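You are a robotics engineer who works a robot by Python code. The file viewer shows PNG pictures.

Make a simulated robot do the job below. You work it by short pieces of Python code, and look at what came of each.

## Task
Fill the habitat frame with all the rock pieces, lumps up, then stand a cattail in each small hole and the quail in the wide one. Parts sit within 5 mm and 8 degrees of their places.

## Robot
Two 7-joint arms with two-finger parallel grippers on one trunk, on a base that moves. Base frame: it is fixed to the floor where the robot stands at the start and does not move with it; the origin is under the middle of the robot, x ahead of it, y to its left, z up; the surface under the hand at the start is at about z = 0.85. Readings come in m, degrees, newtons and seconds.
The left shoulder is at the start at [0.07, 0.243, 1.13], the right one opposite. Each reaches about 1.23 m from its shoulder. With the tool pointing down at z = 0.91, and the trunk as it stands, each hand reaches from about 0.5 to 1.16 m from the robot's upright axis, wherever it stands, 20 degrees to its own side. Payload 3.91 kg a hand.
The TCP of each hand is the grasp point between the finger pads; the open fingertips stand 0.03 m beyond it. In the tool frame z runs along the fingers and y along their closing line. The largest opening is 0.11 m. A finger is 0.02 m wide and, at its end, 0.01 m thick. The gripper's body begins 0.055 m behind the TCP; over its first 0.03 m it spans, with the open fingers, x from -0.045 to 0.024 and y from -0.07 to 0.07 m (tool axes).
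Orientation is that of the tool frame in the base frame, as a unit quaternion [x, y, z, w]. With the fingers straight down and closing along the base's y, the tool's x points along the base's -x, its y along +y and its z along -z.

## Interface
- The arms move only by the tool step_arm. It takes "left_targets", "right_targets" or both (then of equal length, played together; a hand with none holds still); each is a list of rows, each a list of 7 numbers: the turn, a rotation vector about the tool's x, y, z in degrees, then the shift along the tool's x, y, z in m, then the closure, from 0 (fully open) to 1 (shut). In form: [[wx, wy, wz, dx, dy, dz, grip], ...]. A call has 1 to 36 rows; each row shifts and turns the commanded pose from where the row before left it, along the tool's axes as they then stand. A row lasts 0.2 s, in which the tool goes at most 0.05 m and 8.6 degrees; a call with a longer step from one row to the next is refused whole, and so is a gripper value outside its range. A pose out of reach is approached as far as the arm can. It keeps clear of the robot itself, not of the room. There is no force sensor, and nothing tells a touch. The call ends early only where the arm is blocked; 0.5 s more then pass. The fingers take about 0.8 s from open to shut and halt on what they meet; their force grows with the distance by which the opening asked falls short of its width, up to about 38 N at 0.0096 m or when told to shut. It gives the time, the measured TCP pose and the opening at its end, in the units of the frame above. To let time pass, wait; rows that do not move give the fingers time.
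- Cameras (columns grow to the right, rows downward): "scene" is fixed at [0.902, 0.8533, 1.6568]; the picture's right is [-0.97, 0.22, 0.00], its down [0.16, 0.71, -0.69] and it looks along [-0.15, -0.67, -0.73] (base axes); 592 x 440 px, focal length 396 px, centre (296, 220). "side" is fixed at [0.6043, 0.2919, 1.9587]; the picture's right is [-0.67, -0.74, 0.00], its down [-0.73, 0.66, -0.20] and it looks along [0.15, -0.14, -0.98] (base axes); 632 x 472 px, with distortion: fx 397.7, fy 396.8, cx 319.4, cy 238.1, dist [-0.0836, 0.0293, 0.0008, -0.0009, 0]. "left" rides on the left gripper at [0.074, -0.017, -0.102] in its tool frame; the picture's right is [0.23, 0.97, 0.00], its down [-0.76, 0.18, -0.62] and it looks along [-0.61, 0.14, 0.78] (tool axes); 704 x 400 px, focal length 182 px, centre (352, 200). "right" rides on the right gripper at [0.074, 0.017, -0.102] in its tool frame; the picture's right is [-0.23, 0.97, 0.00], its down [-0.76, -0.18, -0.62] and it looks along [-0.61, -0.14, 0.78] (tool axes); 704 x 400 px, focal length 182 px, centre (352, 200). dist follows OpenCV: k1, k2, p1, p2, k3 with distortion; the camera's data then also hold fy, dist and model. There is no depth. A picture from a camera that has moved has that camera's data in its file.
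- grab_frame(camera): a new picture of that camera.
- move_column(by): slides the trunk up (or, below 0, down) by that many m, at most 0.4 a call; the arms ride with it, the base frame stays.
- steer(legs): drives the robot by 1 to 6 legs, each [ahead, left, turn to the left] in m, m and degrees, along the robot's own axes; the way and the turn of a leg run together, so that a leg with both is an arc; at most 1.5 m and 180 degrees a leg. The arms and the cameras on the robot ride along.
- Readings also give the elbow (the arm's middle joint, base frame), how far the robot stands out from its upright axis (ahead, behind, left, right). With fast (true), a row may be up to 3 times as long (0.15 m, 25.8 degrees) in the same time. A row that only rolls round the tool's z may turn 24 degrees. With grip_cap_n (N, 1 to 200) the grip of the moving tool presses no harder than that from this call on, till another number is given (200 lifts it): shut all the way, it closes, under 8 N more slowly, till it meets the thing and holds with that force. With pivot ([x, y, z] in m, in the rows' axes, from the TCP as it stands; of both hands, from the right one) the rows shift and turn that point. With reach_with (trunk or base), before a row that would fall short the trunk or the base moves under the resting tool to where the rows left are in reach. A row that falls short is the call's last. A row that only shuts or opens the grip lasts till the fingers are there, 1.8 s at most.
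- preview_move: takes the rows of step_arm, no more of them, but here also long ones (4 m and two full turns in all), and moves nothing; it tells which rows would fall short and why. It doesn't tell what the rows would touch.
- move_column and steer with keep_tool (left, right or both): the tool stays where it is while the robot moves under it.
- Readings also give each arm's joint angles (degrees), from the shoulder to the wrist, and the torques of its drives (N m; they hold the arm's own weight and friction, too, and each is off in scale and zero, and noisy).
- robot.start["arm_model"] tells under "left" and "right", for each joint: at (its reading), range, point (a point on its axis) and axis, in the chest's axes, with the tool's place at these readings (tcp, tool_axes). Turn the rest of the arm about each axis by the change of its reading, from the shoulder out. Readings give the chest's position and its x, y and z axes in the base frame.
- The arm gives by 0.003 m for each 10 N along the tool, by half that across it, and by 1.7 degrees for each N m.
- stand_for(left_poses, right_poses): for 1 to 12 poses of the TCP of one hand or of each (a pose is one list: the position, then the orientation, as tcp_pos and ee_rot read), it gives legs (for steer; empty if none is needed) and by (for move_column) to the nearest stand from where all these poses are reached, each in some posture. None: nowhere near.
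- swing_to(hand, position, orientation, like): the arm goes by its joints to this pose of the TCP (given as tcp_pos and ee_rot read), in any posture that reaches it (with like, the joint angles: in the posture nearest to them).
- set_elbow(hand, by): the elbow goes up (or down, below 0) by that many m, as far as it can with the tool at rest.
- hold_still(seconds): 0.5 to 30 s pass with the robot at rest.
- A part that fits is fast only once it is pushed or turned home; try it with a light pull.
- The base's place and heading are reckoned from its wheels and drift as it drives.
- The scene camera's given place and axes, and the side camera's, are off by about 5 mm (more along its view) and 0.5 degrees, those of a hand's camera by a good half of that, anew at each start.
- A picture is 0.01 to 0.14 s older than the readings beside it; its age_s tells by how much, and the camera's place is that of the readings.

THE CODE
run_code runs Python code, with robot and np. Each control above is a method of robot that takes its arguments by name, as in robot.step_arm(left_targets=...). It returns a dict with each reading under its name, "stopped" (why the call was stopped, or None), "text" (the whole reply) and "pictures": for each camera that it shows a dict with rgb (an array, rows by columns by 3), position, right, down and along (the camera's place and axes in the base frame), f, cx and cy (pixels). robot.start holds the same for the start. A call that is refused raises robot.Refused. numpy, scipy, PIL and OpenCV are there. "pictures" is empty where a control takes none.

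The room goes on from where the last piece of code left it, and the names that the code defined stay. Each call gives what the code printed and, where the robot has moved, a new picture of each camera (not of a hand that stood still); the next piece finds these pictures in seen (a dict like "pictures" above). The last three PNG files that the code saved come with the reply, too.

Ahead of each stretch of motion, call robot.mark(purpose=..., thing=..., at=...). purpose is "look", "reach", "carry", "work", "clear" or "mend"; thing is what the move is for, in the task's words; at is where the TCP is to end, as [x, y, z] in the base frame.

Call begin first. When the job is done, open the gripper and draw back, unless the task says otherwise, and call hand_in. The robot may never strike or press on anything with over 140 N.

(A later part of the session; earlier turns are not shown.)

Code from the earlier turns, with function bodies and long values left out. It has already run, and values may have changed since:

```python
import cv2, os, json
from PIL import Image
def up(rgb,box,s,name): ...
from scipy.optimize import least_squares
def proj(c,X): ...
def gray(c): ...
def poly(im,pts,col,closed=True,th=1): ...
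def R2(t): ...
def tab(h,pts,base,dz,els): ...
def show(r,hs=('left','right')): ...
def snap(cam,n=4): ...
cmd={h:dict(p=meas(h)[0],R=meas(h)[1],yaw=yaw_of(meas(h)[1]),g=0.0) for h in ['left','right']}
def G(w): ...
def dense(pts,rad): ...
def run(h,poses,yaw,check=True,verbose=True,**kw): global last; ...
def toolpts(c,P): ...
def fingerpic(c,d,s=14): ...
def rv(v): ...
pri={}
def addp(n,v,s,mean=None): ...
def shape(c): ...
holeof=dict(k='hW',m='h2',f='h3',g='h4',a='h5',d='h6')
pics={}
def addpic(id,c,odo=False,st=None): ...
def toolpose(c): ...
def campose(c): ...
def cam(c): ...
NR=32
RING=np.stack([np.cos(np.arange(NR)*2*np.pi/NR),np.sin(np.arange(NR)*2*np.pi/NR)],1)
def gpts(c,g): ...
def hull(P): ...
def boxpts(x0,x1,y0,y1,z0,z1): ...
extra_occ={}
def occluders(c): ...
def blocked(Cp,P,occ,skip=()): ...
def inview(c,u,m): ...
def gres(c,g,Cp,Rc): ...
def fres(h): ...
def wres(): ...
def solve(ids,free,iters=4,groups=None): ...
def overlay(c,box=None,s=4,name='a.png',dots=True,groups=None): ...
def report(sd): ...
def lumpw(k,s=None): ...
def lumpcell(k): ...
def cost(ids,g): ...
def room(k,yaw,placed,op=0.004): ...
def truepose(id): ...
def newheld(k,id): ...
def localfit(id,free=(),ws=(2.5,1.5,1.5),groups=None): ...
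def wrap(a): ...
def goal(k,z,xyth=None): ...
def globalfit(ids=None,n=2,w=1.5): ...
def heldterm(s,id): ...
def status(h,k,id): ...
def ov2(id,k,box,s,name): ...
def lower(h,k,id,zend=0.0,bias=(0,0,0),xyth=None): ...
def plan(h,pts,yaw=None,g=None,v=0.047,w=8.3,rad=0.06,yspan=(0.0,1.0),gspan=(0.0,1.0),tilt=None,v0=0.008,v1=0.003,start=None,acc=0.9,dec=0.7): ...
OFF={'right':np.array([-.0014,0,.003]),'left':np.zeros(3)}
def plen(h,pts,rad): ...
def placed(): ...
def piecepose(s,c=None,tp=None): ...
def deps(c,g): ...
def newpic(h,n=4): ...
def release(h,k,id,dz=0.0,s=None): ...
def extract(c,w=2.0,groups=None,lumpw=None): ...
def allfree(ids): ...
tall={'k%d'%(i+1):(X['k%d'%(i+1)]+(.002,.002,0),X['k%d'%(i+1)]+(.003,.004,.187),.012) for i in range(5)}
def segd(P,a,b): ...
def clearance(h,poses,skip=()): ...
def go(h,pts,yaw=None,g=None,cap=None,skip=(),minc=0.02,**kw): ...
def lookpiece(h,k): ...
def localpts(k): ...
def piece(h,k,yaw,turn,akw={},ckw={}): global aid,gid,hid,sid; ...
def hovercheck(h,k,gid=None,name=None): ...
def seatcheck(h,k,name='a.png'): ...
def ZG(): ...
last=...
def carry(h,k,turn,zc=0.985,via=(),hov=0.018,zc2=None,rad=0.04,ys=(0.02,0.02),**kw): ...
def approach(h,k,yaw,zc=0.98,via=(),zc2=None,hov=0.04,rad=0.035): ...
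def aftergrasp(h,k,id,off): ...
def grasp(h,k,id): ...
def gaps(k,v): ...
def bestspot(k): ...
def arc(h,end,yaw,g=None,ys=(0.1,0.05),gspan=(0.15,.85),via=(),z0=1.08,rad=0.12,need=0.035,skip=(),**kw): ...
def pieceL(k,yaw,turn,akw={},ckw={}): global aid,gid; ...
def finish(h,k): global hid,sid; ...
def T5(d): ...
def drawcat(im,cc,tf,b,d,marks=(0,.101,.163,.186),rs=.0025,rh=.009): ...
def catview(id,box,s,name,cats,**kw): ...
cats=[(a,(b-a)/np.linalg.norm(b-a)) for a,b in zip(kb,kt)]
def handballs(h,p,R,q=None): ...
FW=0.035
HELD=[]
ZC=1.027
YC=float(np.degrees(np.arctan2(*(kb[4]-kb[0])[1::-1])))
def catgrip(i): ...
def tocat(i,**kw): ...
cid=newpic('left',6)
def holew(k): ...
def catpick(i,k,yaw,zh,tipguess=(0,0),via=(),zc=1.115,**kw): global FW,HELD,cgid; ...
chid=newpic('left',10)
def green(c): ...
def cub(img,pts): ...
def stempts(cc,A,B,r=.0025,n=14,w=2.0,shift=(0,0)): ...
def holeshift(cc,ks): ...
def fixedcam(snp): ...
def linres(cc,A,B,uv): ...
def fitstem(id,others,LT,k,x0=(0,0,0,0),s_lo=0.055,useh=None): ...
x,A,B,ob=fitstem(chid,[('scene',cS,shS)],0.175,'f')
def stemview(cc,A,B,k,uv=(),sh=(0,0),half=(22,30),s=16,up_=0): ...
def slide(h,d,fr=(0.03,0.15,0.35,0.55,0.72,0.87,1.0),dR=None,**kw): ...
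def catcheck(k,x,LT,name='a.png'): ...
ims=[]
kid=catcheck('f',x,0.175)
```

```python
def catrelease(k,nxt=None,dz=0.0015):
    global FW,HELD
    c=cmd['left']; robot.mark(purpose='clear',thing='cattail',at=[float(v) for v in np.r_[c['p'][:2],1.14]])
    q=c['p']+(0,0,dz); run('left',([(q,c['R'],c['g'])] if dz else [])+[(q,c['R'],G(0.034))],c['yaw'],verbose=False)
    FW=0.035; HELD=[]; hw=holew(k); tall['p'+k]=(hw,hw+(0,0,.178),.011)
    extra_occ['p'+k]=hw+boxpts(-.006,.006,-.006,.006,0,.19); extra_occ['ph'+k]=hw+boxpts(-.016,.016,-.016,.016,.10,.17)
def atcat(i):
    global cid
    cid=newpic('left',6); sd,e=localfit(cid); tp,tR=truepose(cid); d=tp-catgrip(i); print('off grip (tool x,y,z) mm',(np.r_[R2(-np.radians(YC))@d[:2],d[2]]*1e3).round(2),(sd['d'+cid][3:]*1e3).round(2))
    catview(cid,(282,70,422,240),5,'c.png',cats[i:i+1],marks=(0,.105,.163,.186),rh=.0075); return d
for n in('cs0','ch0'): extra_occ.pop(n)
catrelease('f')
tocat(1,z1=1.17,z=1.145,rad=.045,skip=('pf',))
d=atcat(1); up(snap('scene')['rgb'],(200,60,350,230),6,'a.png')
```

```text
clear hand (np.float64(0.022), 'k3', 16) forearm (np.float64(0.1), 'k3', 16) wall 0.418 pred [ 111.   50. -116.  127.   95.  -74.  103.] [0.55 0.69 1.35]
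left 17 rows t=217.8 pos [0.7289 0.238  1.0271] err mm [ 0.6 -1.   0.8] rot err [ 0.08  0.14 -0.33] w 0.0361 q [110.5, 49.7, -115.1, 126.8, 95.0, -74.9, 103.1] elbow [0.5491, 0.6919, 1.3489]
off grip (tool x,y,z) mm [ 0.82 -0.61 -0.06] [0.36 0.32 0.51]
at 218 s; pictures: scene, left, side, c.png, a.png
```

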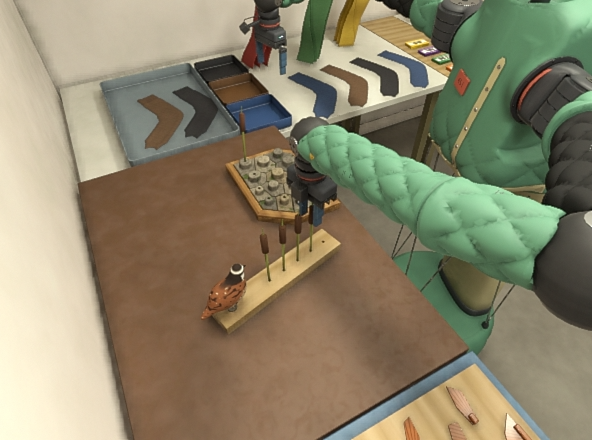

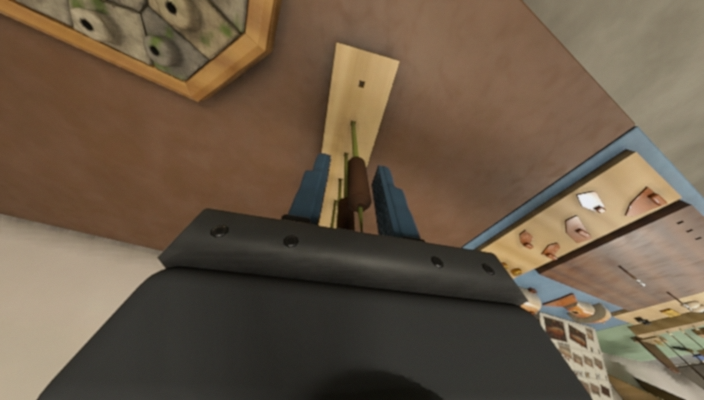

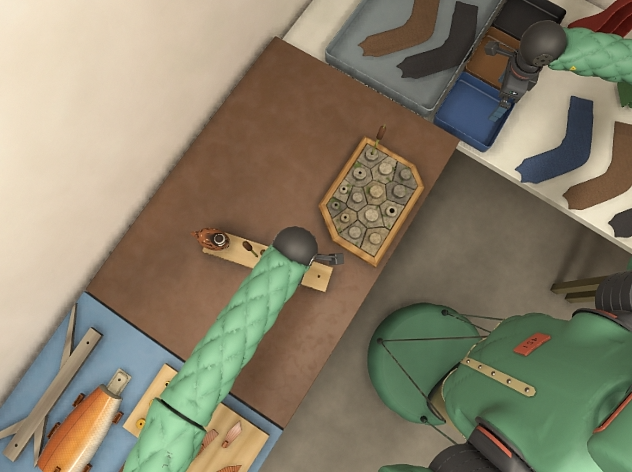

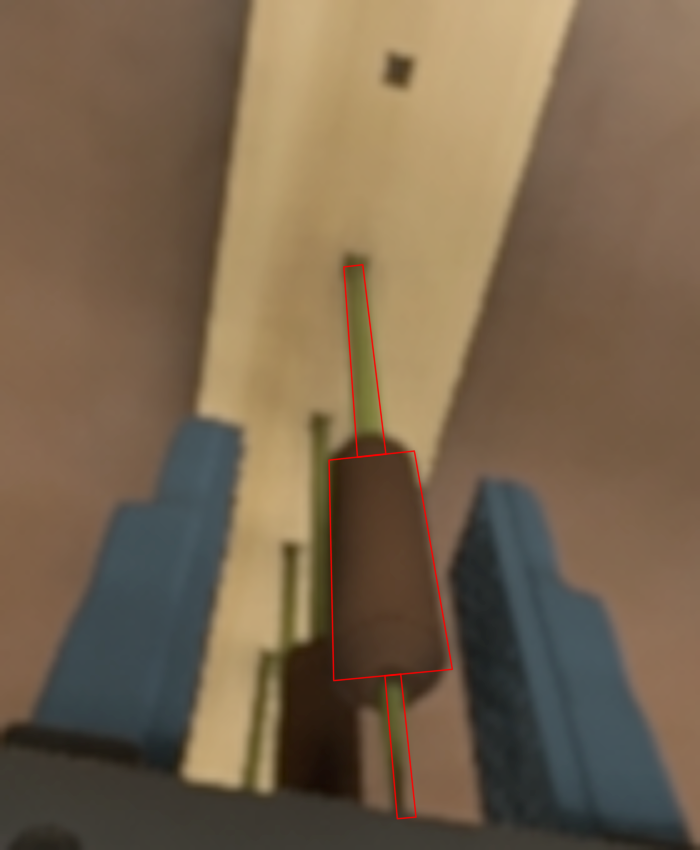

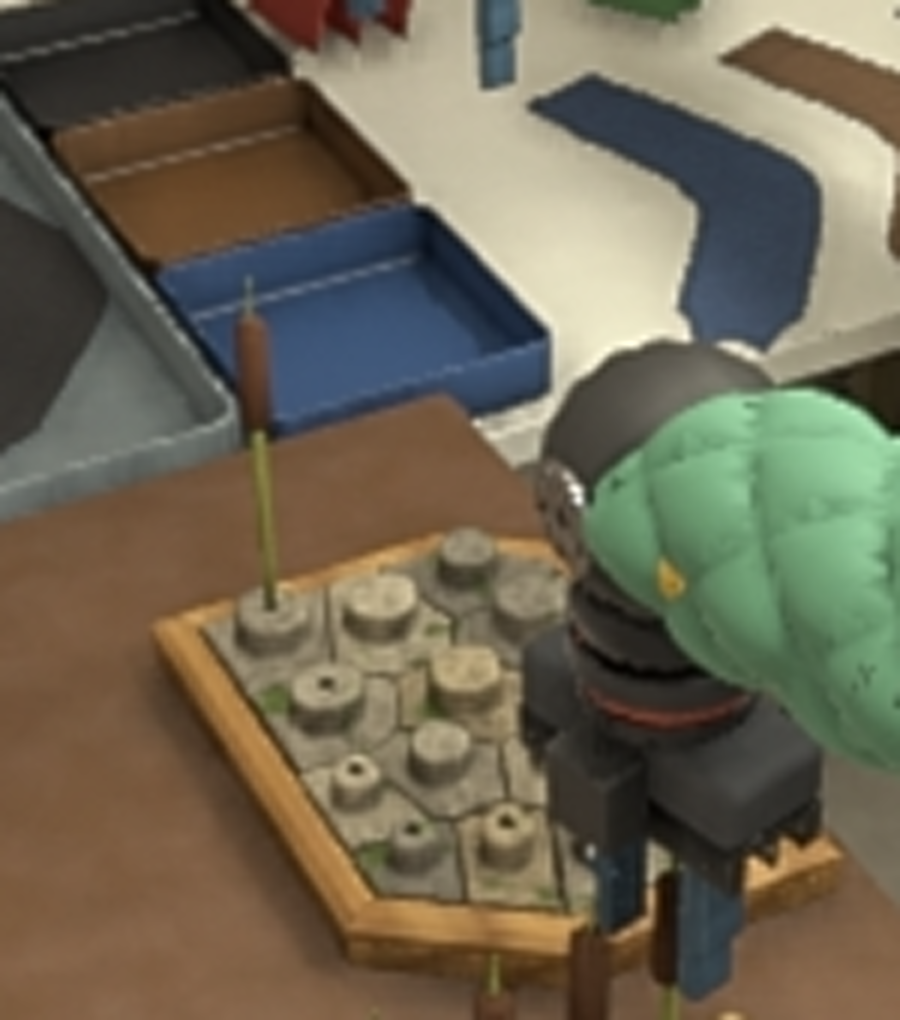

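```python
def standing(k,cs):
    hw=holew(k); x=np.zeros(4)
    AB=lambda x:(hw+(x[0],x[1],0),hw+(x[2],x[3],.105))
    for it in range(3):
        A,B=AB(x); ob=[(cc,stempts(cc,A+(B-A)*.1,A+(B-A)*.85,w=2.5 if it==0 else 1.2)) for cc in cs]
        s=least_squares(lambda x:np.concatenate([linres(cc,*AB(x),uv)/.25 for cc,uv in ob if len(uv)]+[x/[.0007,.0007,.008,.008]]),x,loss='soft_l1',x_scale=1e-3); x=s.x
    A,B=AB(x); print(k,'foot mm',(x[:2]*1e3).round(1),'lean deg',np.degrees((B-A)[:2]/.105).round(1),[len(uv) for _,uv in ob]); return A,(B-A)/np.linalg.norm(B-A)
standing('f',[fixedcam(snap('scene')),fixedcam(snap('side'))])
def cathover(k,name='b.png'):
    global chid,x,LT
    LT=truepose(cgid)[0][2]-0.8520; chid=newpic('left',10); sd,e=localfit(chid); tp,tR=truepose(chid); print('LT',round(LT,4),'true-cmd',((tp-cmd['left']['p'])*1e3).round(2),last['left_joint torques'])
    cH=cam(pics[chid]); cS=fixedcam(snap('scene',6)); free=[o for o in holeof if 'p'+o not in tall]
    hs=holeshift(cS,free); shS=np.median([hs[o] for o in hs]+[(.1,0)],0); hh=holeshift(cH,[o for o in free if o!=k]); print('shift scene',shS.round(2),'hand',{o:v.round(2) for o,v in hh.items()},'own',holeshift(cH,[k]))
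    x,A,B,ob=fitstem(chid,[('scene',cS,shS)],LT,k)
    Image.fromarray(np.hstack([stemview(cH,A,B,k,ob[0][1],half=(16,26),up_=12,s=14),stemview(cS,A,B,k,ob[1][1],shS,half=(16,26),up_=-14,s=14)])).save(name)
    return B-holew(k)
for n in('cs1','ch1'): extra_occ.pop(n)
OFF['left']=np.array([0.0002,-0.0009,0.0007])
catpick(1,'d',0,1.09,tipguess=(-0.0025,0.0003))
dd=cathover('d')
```

```text
f foot mm [-0.5  0.3] lean deg [-2.5 -0.4] [14, 14]
left 1 rows t=219.4 pos [0.7283 0.2387 1.0265] err mm [-0.  -0.3  0.2] rot err [ 0.25 -0.05 -0.33] w 0.0154 q [111.3, 49.5, -116.0, 127.0, 95.0, -74.4, 103.3] elbow [0.5477, 0.6943, 1.3525]
clear hand (np.float64(0.023), 'k3', 0) forearm (np.float64(0.106), 'k3', 0) wall 0.419 pred [ 108.   16. -105.  100.  105.  -77.   80.] [0.71 0.41 1.38]
left 15 rows t=223.4 pos [ 0.826  -0.0669  1.0876] err mm [-0.9 -0.5 -1.7] rot err [ 0.11 -0.11  0.11] w 0.0154 q [107.8, 15.8, -105.1, 100.2, 104.9, -77.2, 80.7] elbow [0.6999, 0.4133, 1.3831]
LT 0.174 true-cmd [ 0.1  -0.99  0.35] [51.16, 2.12, 17.88, -3.77, -0.1, -0.03, -0.22]
shift scene [0.1  0.02] hand {'m': array([-0.23,  0.01]), 'g': array([-0.33,  0.05]), 'a': array([-0.14,  0.02])} own {'d': array([-0.0674, -0.4182])}
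 stem in hand mm [ 0.05  0.3  -4.12  0.39] sd [0.57 0.29 0.46 0.23] [('hand', 14, 0.05), ('scene', 13, 0.07)]
 tip-hole mm [-1.3  -0.03 16.37] lean deg [ 1.32 -0.02]
at 223 s; pictures: scene, left, side, b.png
```

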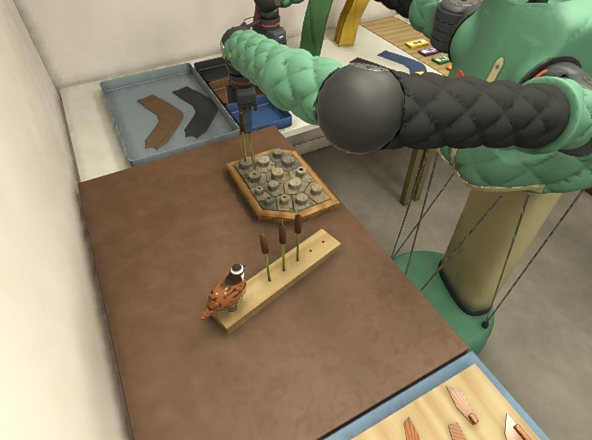

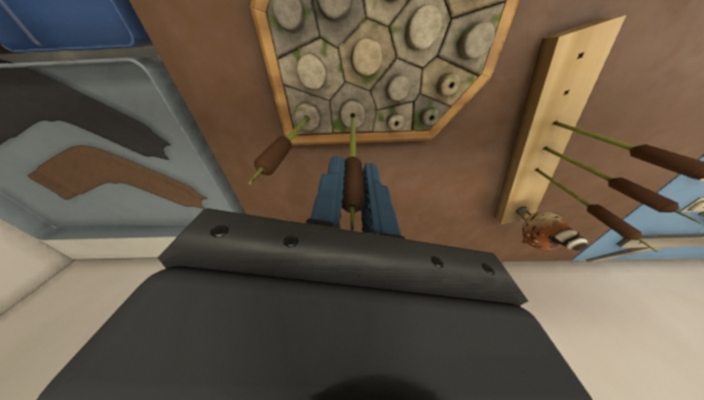

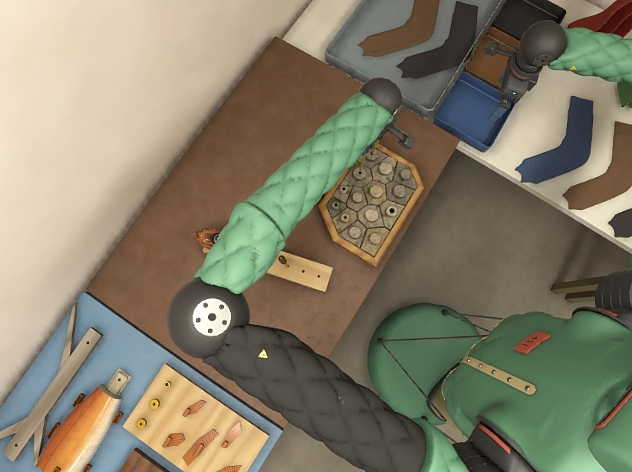

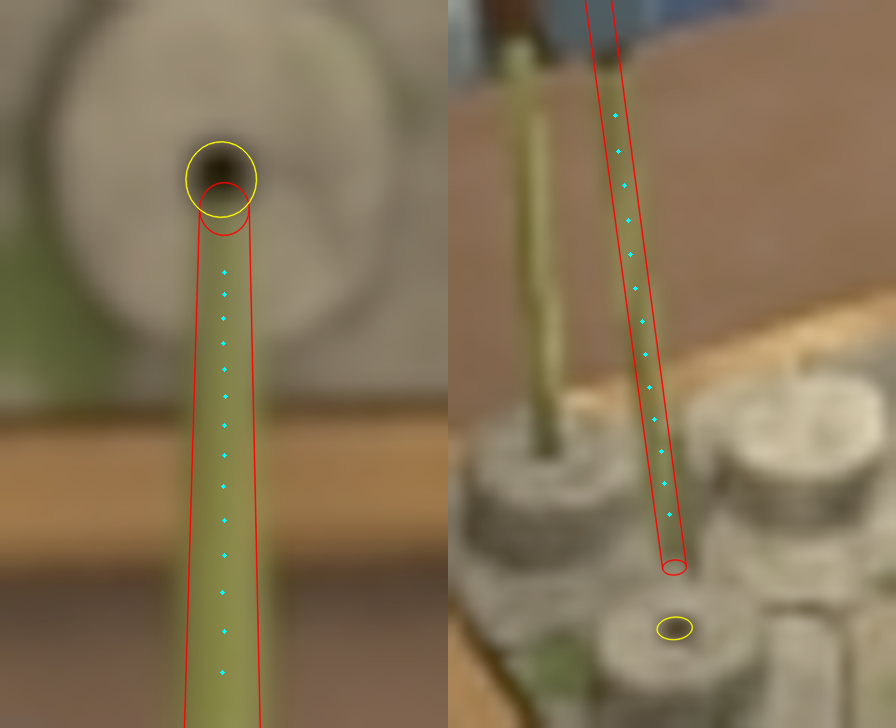

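```python
def catinsert(k,corr):
    global kid
    off0=truepose(chid)[0]-cmd['left']['p']; tp,tR=truepose(chid); tipz=tp[2]-LT
    slide('left',(corr[0],corr[1],-(tipz-0.8915)),fr=(0.03,0.2,0.45,0.65,0.83,1.0))
    kid=catcheck(k,x,LT); off=truepose(kid)[0]-cmd['left']['p']
    a=gray(pics[chid])[150:232,340:366]; b=gray(pics[kid])[150:232,340:366]; sh=cv2.phaseCorrelate(a[4:],b[4:])[0]
    print(' shortfall mm',round((off-off0)[2]*1e3,2),'picture shift',np.round(sh,2),'diff',np.abs(a/a.mean()-b/b.mean())[10:,8:18].mean().round(3))
    assert (off-off0)[2]<0.0025 and np.abs(a/a.mean()-b/b.mean())[10:,8:18].mean()<0.09,'blocked at the mouth'
    slide('left',(0,0,-(truepose(kid)[0][2]-LT-0.8782)-0.0015),fr=(0.35,0.7,0.9,1.0))
    kid=catcheck(k,x,LT); print(' tip z',truepose(kid)[0][2]-LT,'shortfall',((truepose(kid)[0]-cmd['left']['p']-off0)[2]*1e3).round(2))
catinsert('d',(0.0011,-0.0003))
```

```text
left 6 rows t=224.8 pos [ 0.8276 -0.0676  1.0655] err mm [-0.4 -0.9  0.3] rot err [0.11 0.11 0.11] w 0.0154 q [106.2, 15.7, -105.8, 100.1, 103.4, -76.3, 81.0] elbow [0.7033, 0.4123, 1.3664]
l79 tcp [ 0.8279 -0.0677  1.0663] true-cmd [-0.06 -1.    1.15] tip-hole [-0.88 -0.19 -6.94] [51.85, 1.79, 17.9, -3.96, -0.25, 0.04, -0.19]
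 head ends moved px -0.03 -0.69
 shortfall mm 0.8 picture shift [ 0.63 -0.02] diff 0.02
left 4 rows t=225.8 pos [ 0.8279 -0.0667  1.0531] err mm [-0.1  0.   3.5] rot err [ 0.11 -0.11  0.11] w 0.0154 q [105.4, 15.5, -106.2, 100.2, 102.3, -75.7, 81.3] elbow [0.7054, 0.4131, 1.3601]
l80 tcp [ 0.8279 -0.0679  1.0527] true-cmd [-0.15 -1.22  3.08] tip-hole [ -0.39  -0.22 -20.63] [47.58, 1.16, 15.38, -2.88, -0.2, 0.26, -0.22]
 head ends moved px -0.06 -0.51
 tip z 0.8786213281642078 shortfall 2.72
at 226 s; pictures: scene, left, side, a.png
```

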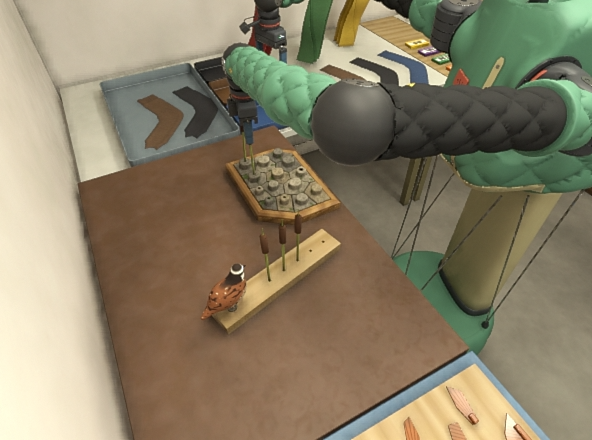

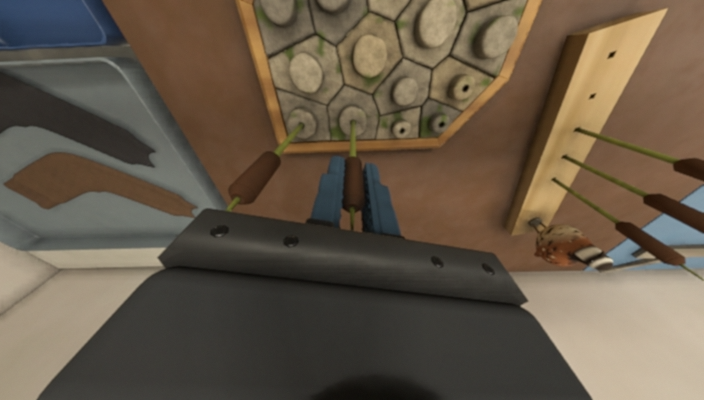

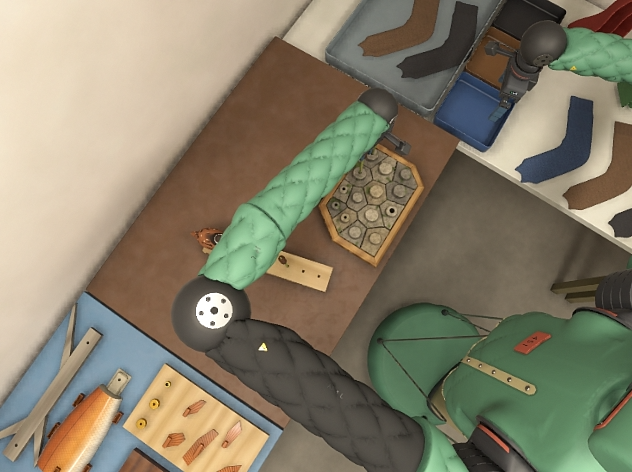

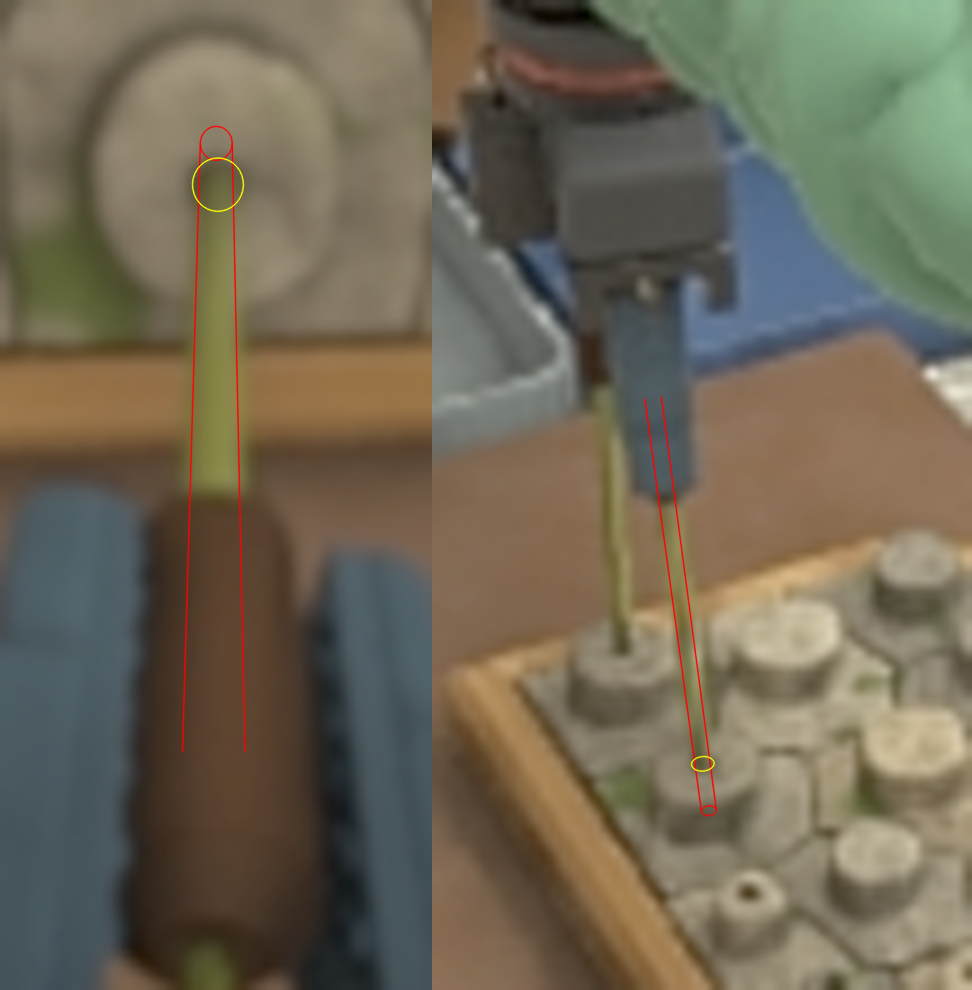

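```python
def nextcat(prev,i,k,yaw,**kw):
    catrelease(prev); tocat(i,z1=1.17,z=1.145,rad=.045,skip=('p'+prev,),yspan=(0.25,0.75)); d=atcat(i)
    assert np.abs(R2(-np.radians(YC))@d[:2]).max()<0.002
    for n in('cs%d'%i,'ch%d'%i): extra_occ.pop(n)
    a,dv=cats[i]; tip=a+dv*(0.852-a[2])/dv[2]-truepose(cid)[0]; tg=(R2(-np.radians(YC))@tip[:2])[0]
    catpick(i,k,yaw,1.09,tipguess=(tg,0.0003),**kw); return cathover(k)
dd=nextcat('d',2,'m',0)
```

```text
clear hand (np.float64(0.019), 'pf', 0) forearm (np.float64(0.101), 'k4', 15) wall 0.393 pred [ 110.   51. -115.  123.   95.  -76.   98.] [0.55 0.7  1.34]
left 16 rows t=230.3 pos [0.765  0.2615 1.0262] err mm [-0.7  0.2 -0.1] rot err [ 0.31 -0.27  0.03] w 0.0357 q [110.1, 50.7, -114.9, 122.5, 95.4, -75.6, 98.2] elbow [0.5444, 0.6998, 1.3427]
off grip (tool x,y,z) mm [ 0.29  0.34 -0.13] [0.49 0.47 0.62]
left 1 rows t=231.9 pos [0.7669 0.2615 1.0272] err mm [1.2 0.2 0.9] rot err [0.02 0.36 0.03] w 0.0153 q [109.9, 50.7, -114.7, 122.2, 95.9, -75.7, 97.8] elbow [0.5439, 0.7048, 1.3406]
clear hand (np.float64(0.025), 'k4', 0) forearm (np.float64(0.108), 'k4', 0) wall 0.393 pred [ 108.   23. -105.  105.  104.  -78.   79.] [0.69 0.48 1.38]
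left 13 rows t=234.9 pos [0.8194 0.0017 1.0895] err mm [-1.5  0.4  0.2] rot err [ 0.23 -0.11  0.23] w 0.015 q [108.2, 22.9, -105.4, 105.7, 103.7, -77.9, 79.4] elbow [0.6839, 0.4814, 1.3817]
LT 0.1751 true-cmd [-0.65 -1.04  0.84] [49.78, 0.57, 18.52, -3.3, -0.1, 0.05, -0.17]
shift scene [0.09 0.  ] hand {'g': array([-0.19,  0.12]), 'a': array([0.  , 0.06])} own {'m': array([-0.1513, -0.2088])}
 stem in hand mm [-5.78  0.24 -0.17  0.2 ] sd [0.67 0.31 0.5  0.25] [('hand', 14, 0.03), ('scene', 10, 0.11)]
 tip-hole mm [ 0.6   0.26 15.36] lean deg [-2.09 -0.15]
at 235 s; pictures: scene, left, side, c.png, b.png
```

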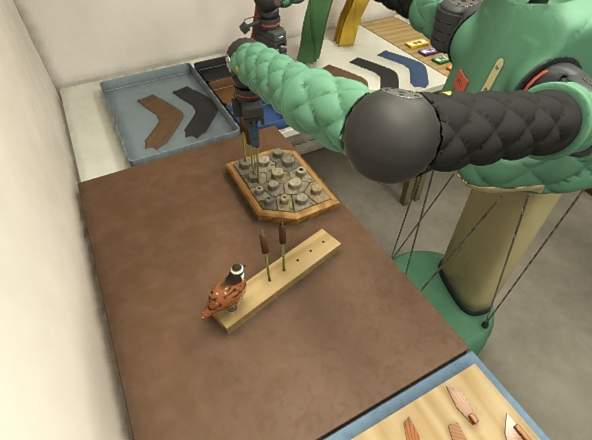

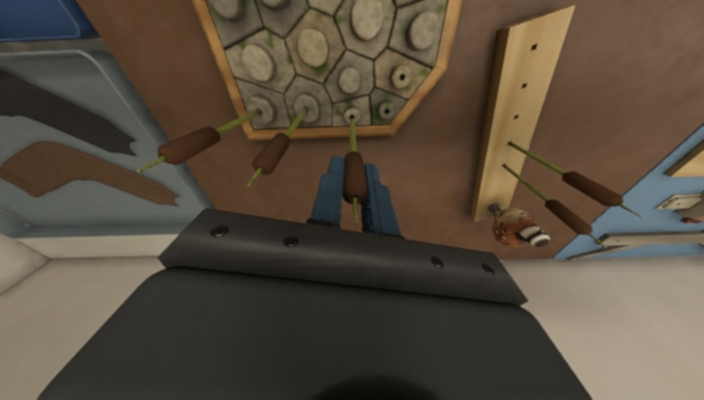

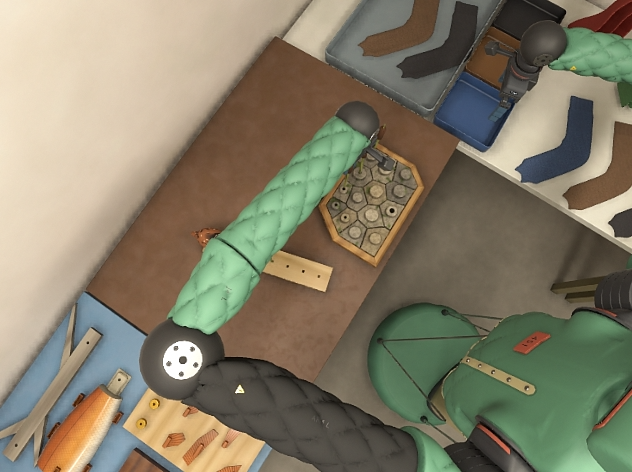

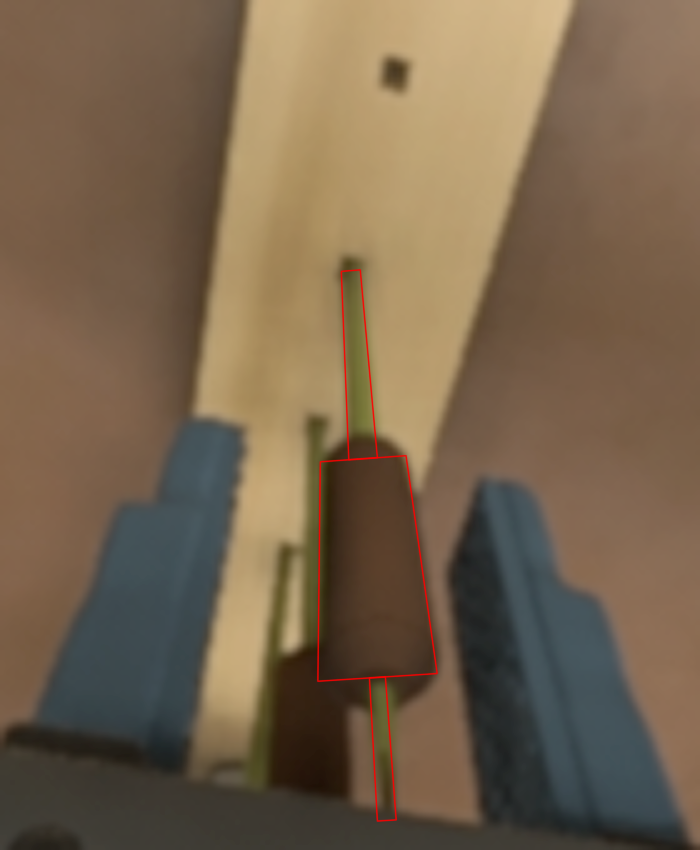

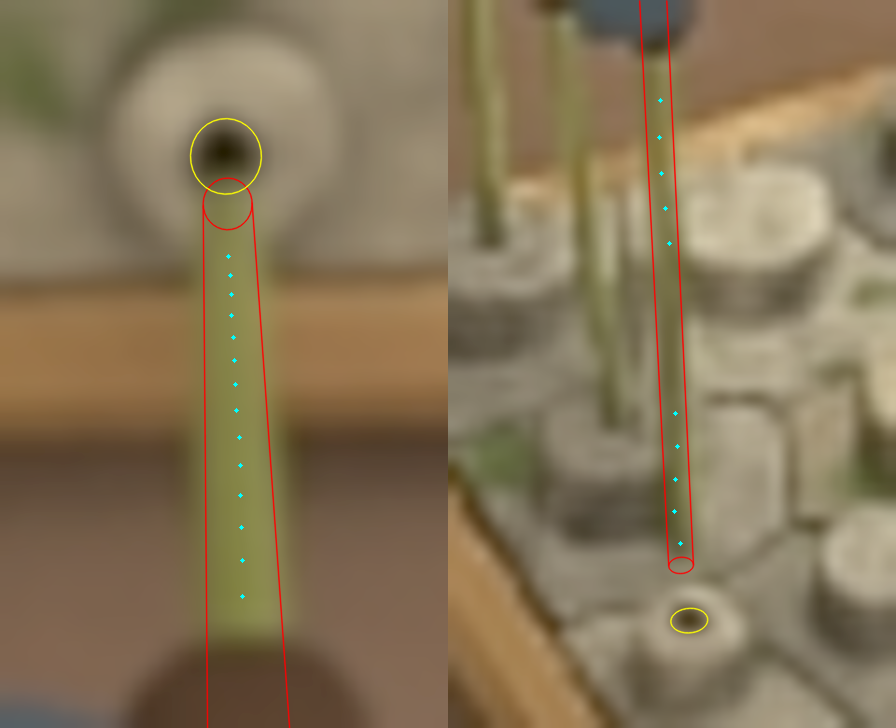

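```python
cS=fixedcam(snap('scene',8)); x,A,B,ob=fitstem(chid,[('scene',cS,np.array([.1,0]))],LT,'m',x0=(-.0062,0,0,0))
print(pics[cgid]['w'],last['left_width']); dd=B-holew('m')
up(np.hstack([pics[i]['rgb'][110:240,325:385] for i in(cid,cgid,chid)]),(0,0,180,130),8,'c.png')
catinsert('m',(-dd[0]+0.0001,-dd[1]-0.0002))
```

```text
stem in hand mm [-6.26  0.12 -0.03  0.24] sd [0.56 0.29 0.5  0.25] [('hand', 14, 0.02), ('scene', 10, 0.16)]
 tip-hole mm [ 0.74  0.31 15.36] lean deg [-2.3  -0.21]
0.0153 0.015
left 6 rows t=236.4 pos [0.8197 0.0017 1.0663] err mm [-0.5  0.9  0.6] rot err [ 0.11 -0.11  0.23] w 0.015 q [106.9, 22.7, -106.5, 105.9, 102.1, -76.4, 79.9] elbow [0.6841, 0.48, 1.3716]
l84 tcp [0.8203 0.0006 1.0672] true-cmd [ 0.05 -0.21  1.42] tip-hole [ 0.76  0.21 -7.62] [51.54, 0.33, 18.69, -3.07, -0.04, 0.04, -0.18]
 head ends moved px -0.1 -0.62
 shortfall mm 0.58 picture shift [0.56 0.04] diff 0.022
left 4 rows t=237.4 pos [0.8205 0.0009 1.0524] err mm [0.3 0.1 2.1] rot err [ 0.23 -0.23  0.23] w 0.015 q [106.0, 22.6, -107.0, 106.0, 100.9, -75.8, 80.2] elbow [0.6853, 0.4771, 1.3636]
l85 tcp [0.8203 0.0004 1.0533] true-cmd [ 0.05 -0.41  2.94] tip-hole [  1.16   0.37 -21.48] [46.6, 0.03, 14.87, -1.84, 0.01, 0.09, -0.1]
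 head ends moved px -0.09 -0.66
 tip z 0.8782228505740036 shortfall 2.11
at 237 s; pictures: scene, left, side, c.png, a.png
```

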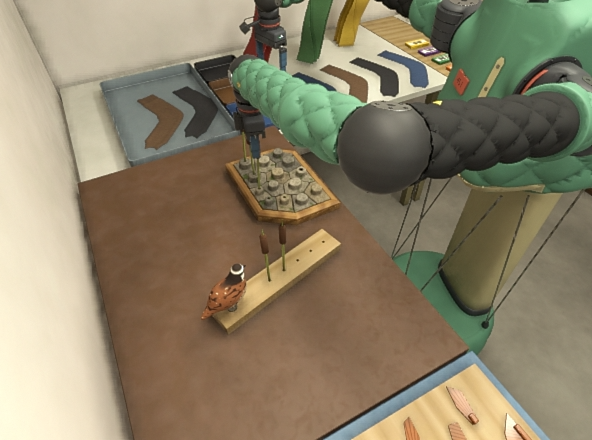

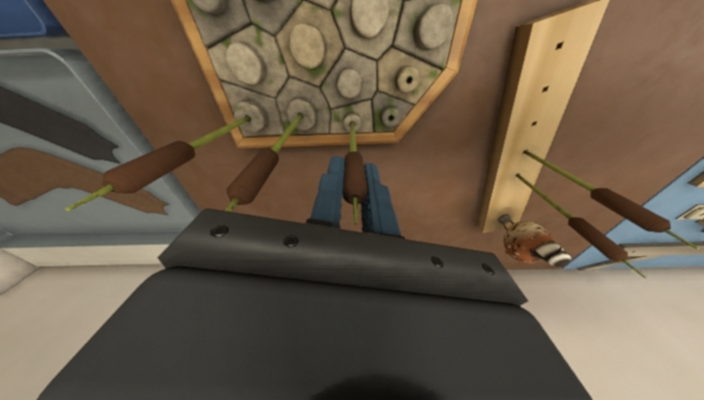

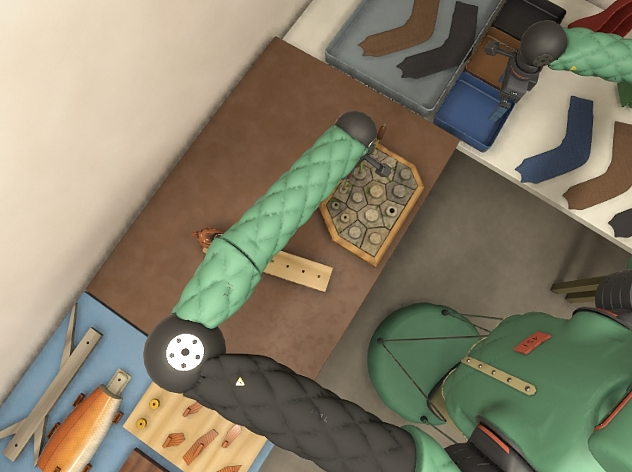

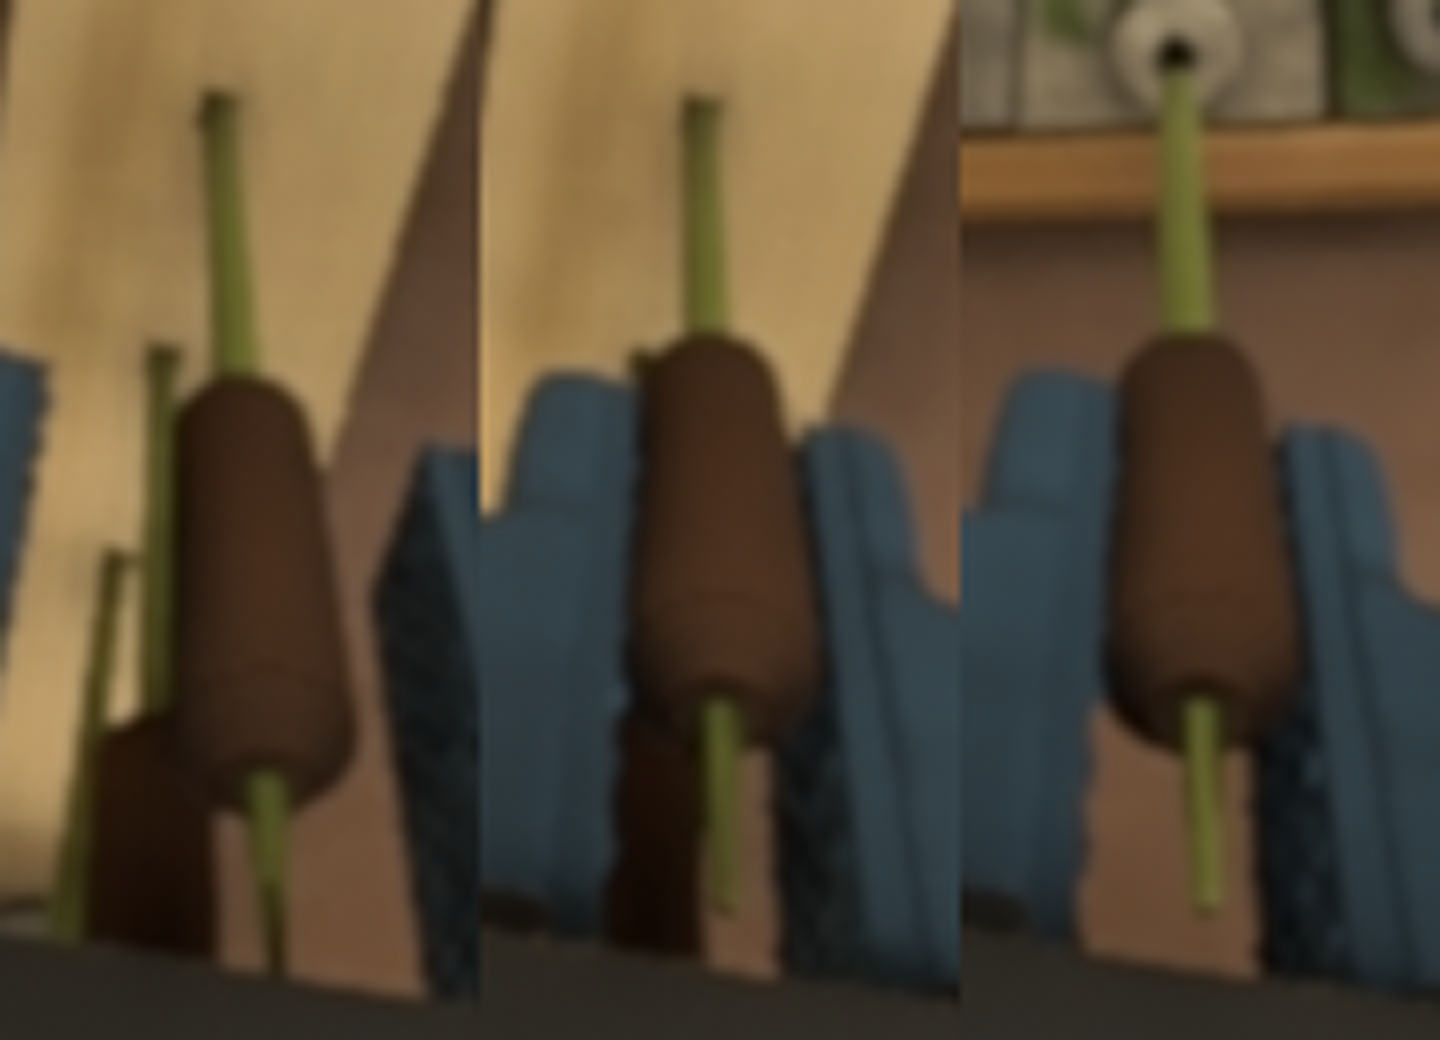

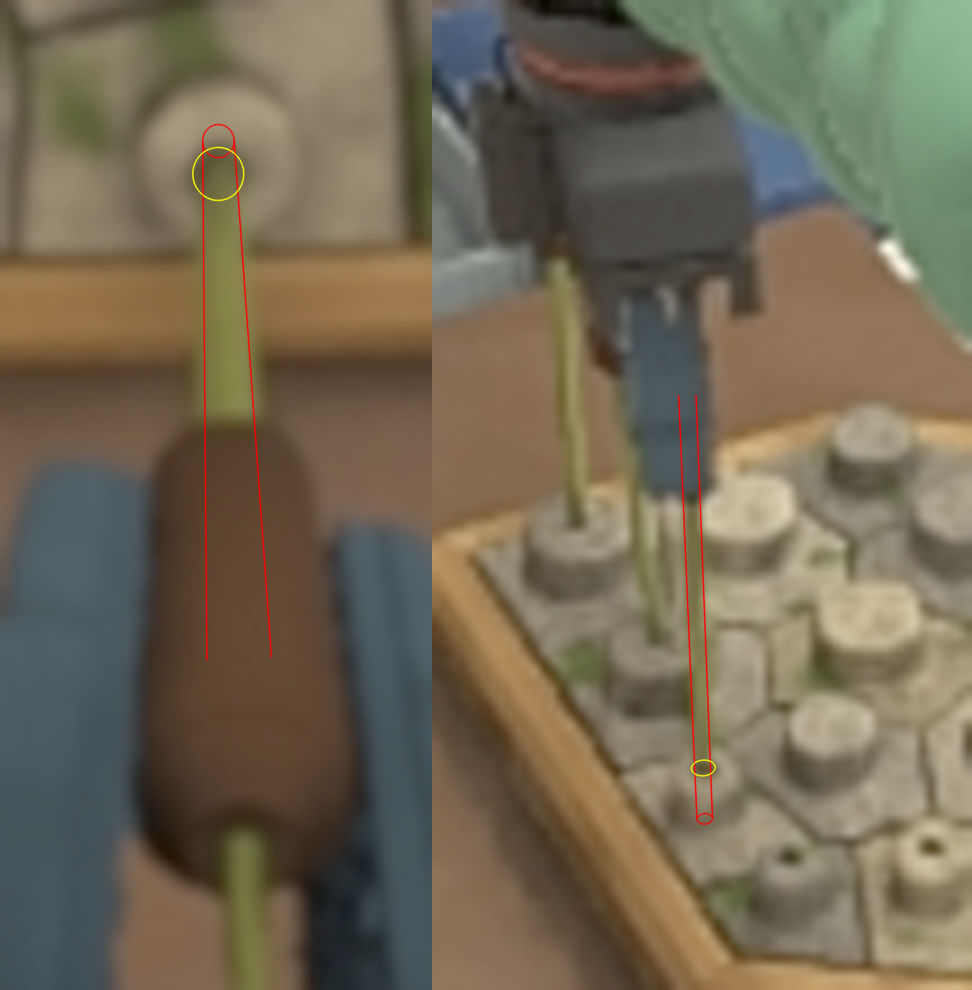

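```python
def catgrip(i):
    a,d=cats[i]; u=np.array([np.cos(np.radians(YC)),np.sin(np.radians(YC)),0]); hd=a+d*(1.018-a[2])/d[2]
    return np.r_[(a+.3*u*((hd-a)@u))[:2],ZC]
_fs=fitstem
def fitstem(id,others,LT,k,x0=None,**kw):
    x,A,B,ob=_fs(id,others,LT,k,x0=(0,0,0,0) if x0 is None else x0,**kw)
    if x0 is None and abs(x[0])>.0012: x,A,B,ob=_fs(id,others,LT,k,x0=(x[0]*1.1,0,x[2],0),**kw)
    return x,A,B,ob
dd=nextcat('m',3,'g',-22)
```

```text
clear hand (np.float64(0.018), 'pd', 0) forearm (np.float64(0.101), 'k5', 13) wall 0.35 pred [ 109.   51. -114.  117.   96.  -76.   93.] [0.55 0.7  1.33]
left 14 rows t=241.7 pos [0.8063 0.2823 1.0262] err mm [ 1.5 -1.1 -0.1] rot err [-0.03  0.11 -0.11] w 0.035 q [109.2, 51.1, -114.4, 117.3, 96.3, -76.2, 92.8] elbow [0.5428, 0.6997, 1.3357]
Traceback (most recent call last):
  File "code63", line 3, in nextcat
    catrelease(prev); tocat(i,z1=1.17,z=1.145,rad=.045,skip=('p'+prev,),yspan=(0.25,0.75)); d=atcat(i)
                                                                                              ~~~~~^^^
  File "code60", line 10, in atcat
    cid=newpic('left',6); sd,e=localfit(cid); tp,tR=truepose(cid); d=tp-catgrip(i); print('off grip (tool x,y,z) mm',(np.r_[R2(-np.radians(YC))@d[:2],d[2]]*1e3).round(2),(sd['d'+cid][3:]*1e3).round(2))
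                               ~~~~~~~~^^^^^
  File "code22", line 9, in localfit
    extract(c,w,groups); sd,e=solve([id],['d'+id]+list(free),2,groups)
                              ~~~~~^^^^^^^^^^^^^^^^^^^^^^^^^^^^^^^^^^^
  File "code18", line 231, in solve
    r=np.concatenate(r0); ps=np.concatenate([pri[n][1] for n in free]); pe=np.concatenate([par[n]-pri[n][0] for n in free]); dx=np.zeros(N); rob=np.arange(len(r))<ro[len(terms)]
ValueError: need at least one array to concatenate
at 242 s; pictures: scene, left, side
```

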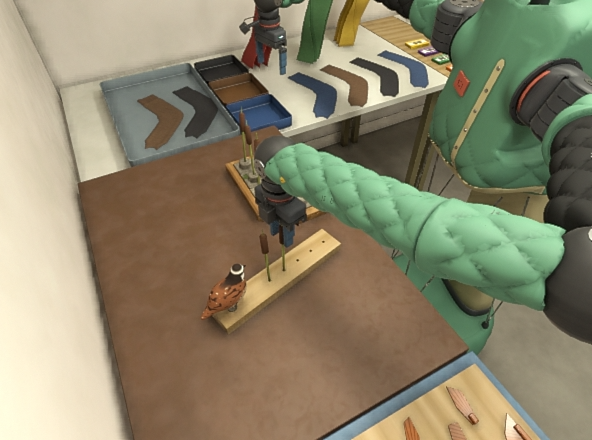

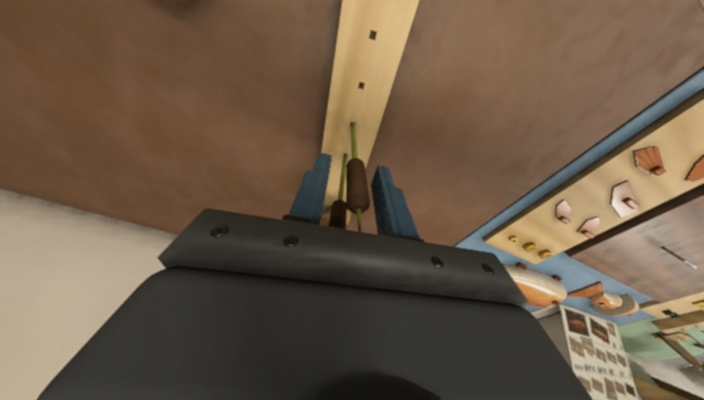

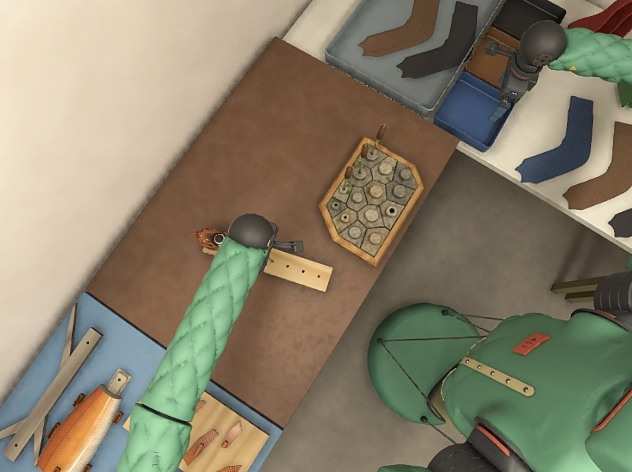

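```python
def localfit(id,free=(),ws=(2.5,1.5,1.5),groups=None):
    c=pics[id]; sd,e={'d'+id:pri['d'+id][1]},0.
    for w in ws:
        ob=extract(c,w,groups)
        if sum(len(o[0]) for o in ob.values())<12: break
        sd,e=solve([id],['d'+id]+list(free),2,groups)
    return sd,e
def takecat(i,k,yaw,**kw):
    d=atcat(i); assert np.abs(R2(-np.radians(YC))@d[:2]).max()<0.002
    for n in('cs%d'%i,'ch%d'%i): extra_occ.pop(n)
    a,dv=cats[i]; tip=a+dv*(0.852-a[2])/dv[2]-truepose(cid)[0]; tg=(R2(-np.radians(YC))@tip[:2])[0]
    catpick(i,k,yaw,1.09,tipguess=(tg,0.0003),**kw); return cathover(k)
dd=takecat(3,'g',-22)
```

```text
off grip (tool x,y,z) mm [ 1.13  0.03 -1.4 ] [0.7 0.7 0.7]
left 1 rows t=243.2 pos [0.8066 0.2826 1.0264] err mm [ 1.8 -0.8  0.1] rot err [ 0.33  0.09 -0.11] w 0.0154 q [109.1, 51.0, -114.3, 117.2, 96.3, -76.4, 92.8] elbow [0.5428, 0.6997, 1.3357]
clear hand (np.float64(0.019), 'pm', 14) forearm (np.float64(0.107), 'k5', 0) wall 0.35 pred [ 108.   28. -105.  111.  102.  -79.   57.] [0.67 0.52 1.37]
left 15 rows t=246.7 pos [0.8017 0.0474 1.0896] err mm [ 0.3 -1.2  0.3] rot err [0.02 0.11 0.21] w 0.0151 q [107.7, 28.5, -104.4, 110.6, 102.4, -79.2, 57.4] elbow [0.6654, 0.5235, 1.3719]
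LT 0.1744 true-cmd [ 0.93 -0.74  1.32] [47.74, -1.28, 17.53, -3.44, -0.13, 0.09, -0.23]
shift scene [0.05 0.02] hand {'k': array([0.37, 0.15]), 'a': array([0.18, 0.04])} own {'g': array([-0.1789, -0.2359])}
 stem in hand mm [ 1.08 -0.   -3.   -0.23] sd [0.64 0.36 0.52 0.42] [('hand', 10, 0.2), ('scene', 11, 0.06)]
 tip-hole mm [-0.89  0.23 16.01] lean deg [ 1.44 -0.49]
at 247 s; pictures: scene, left, side, c.png, b.png
```

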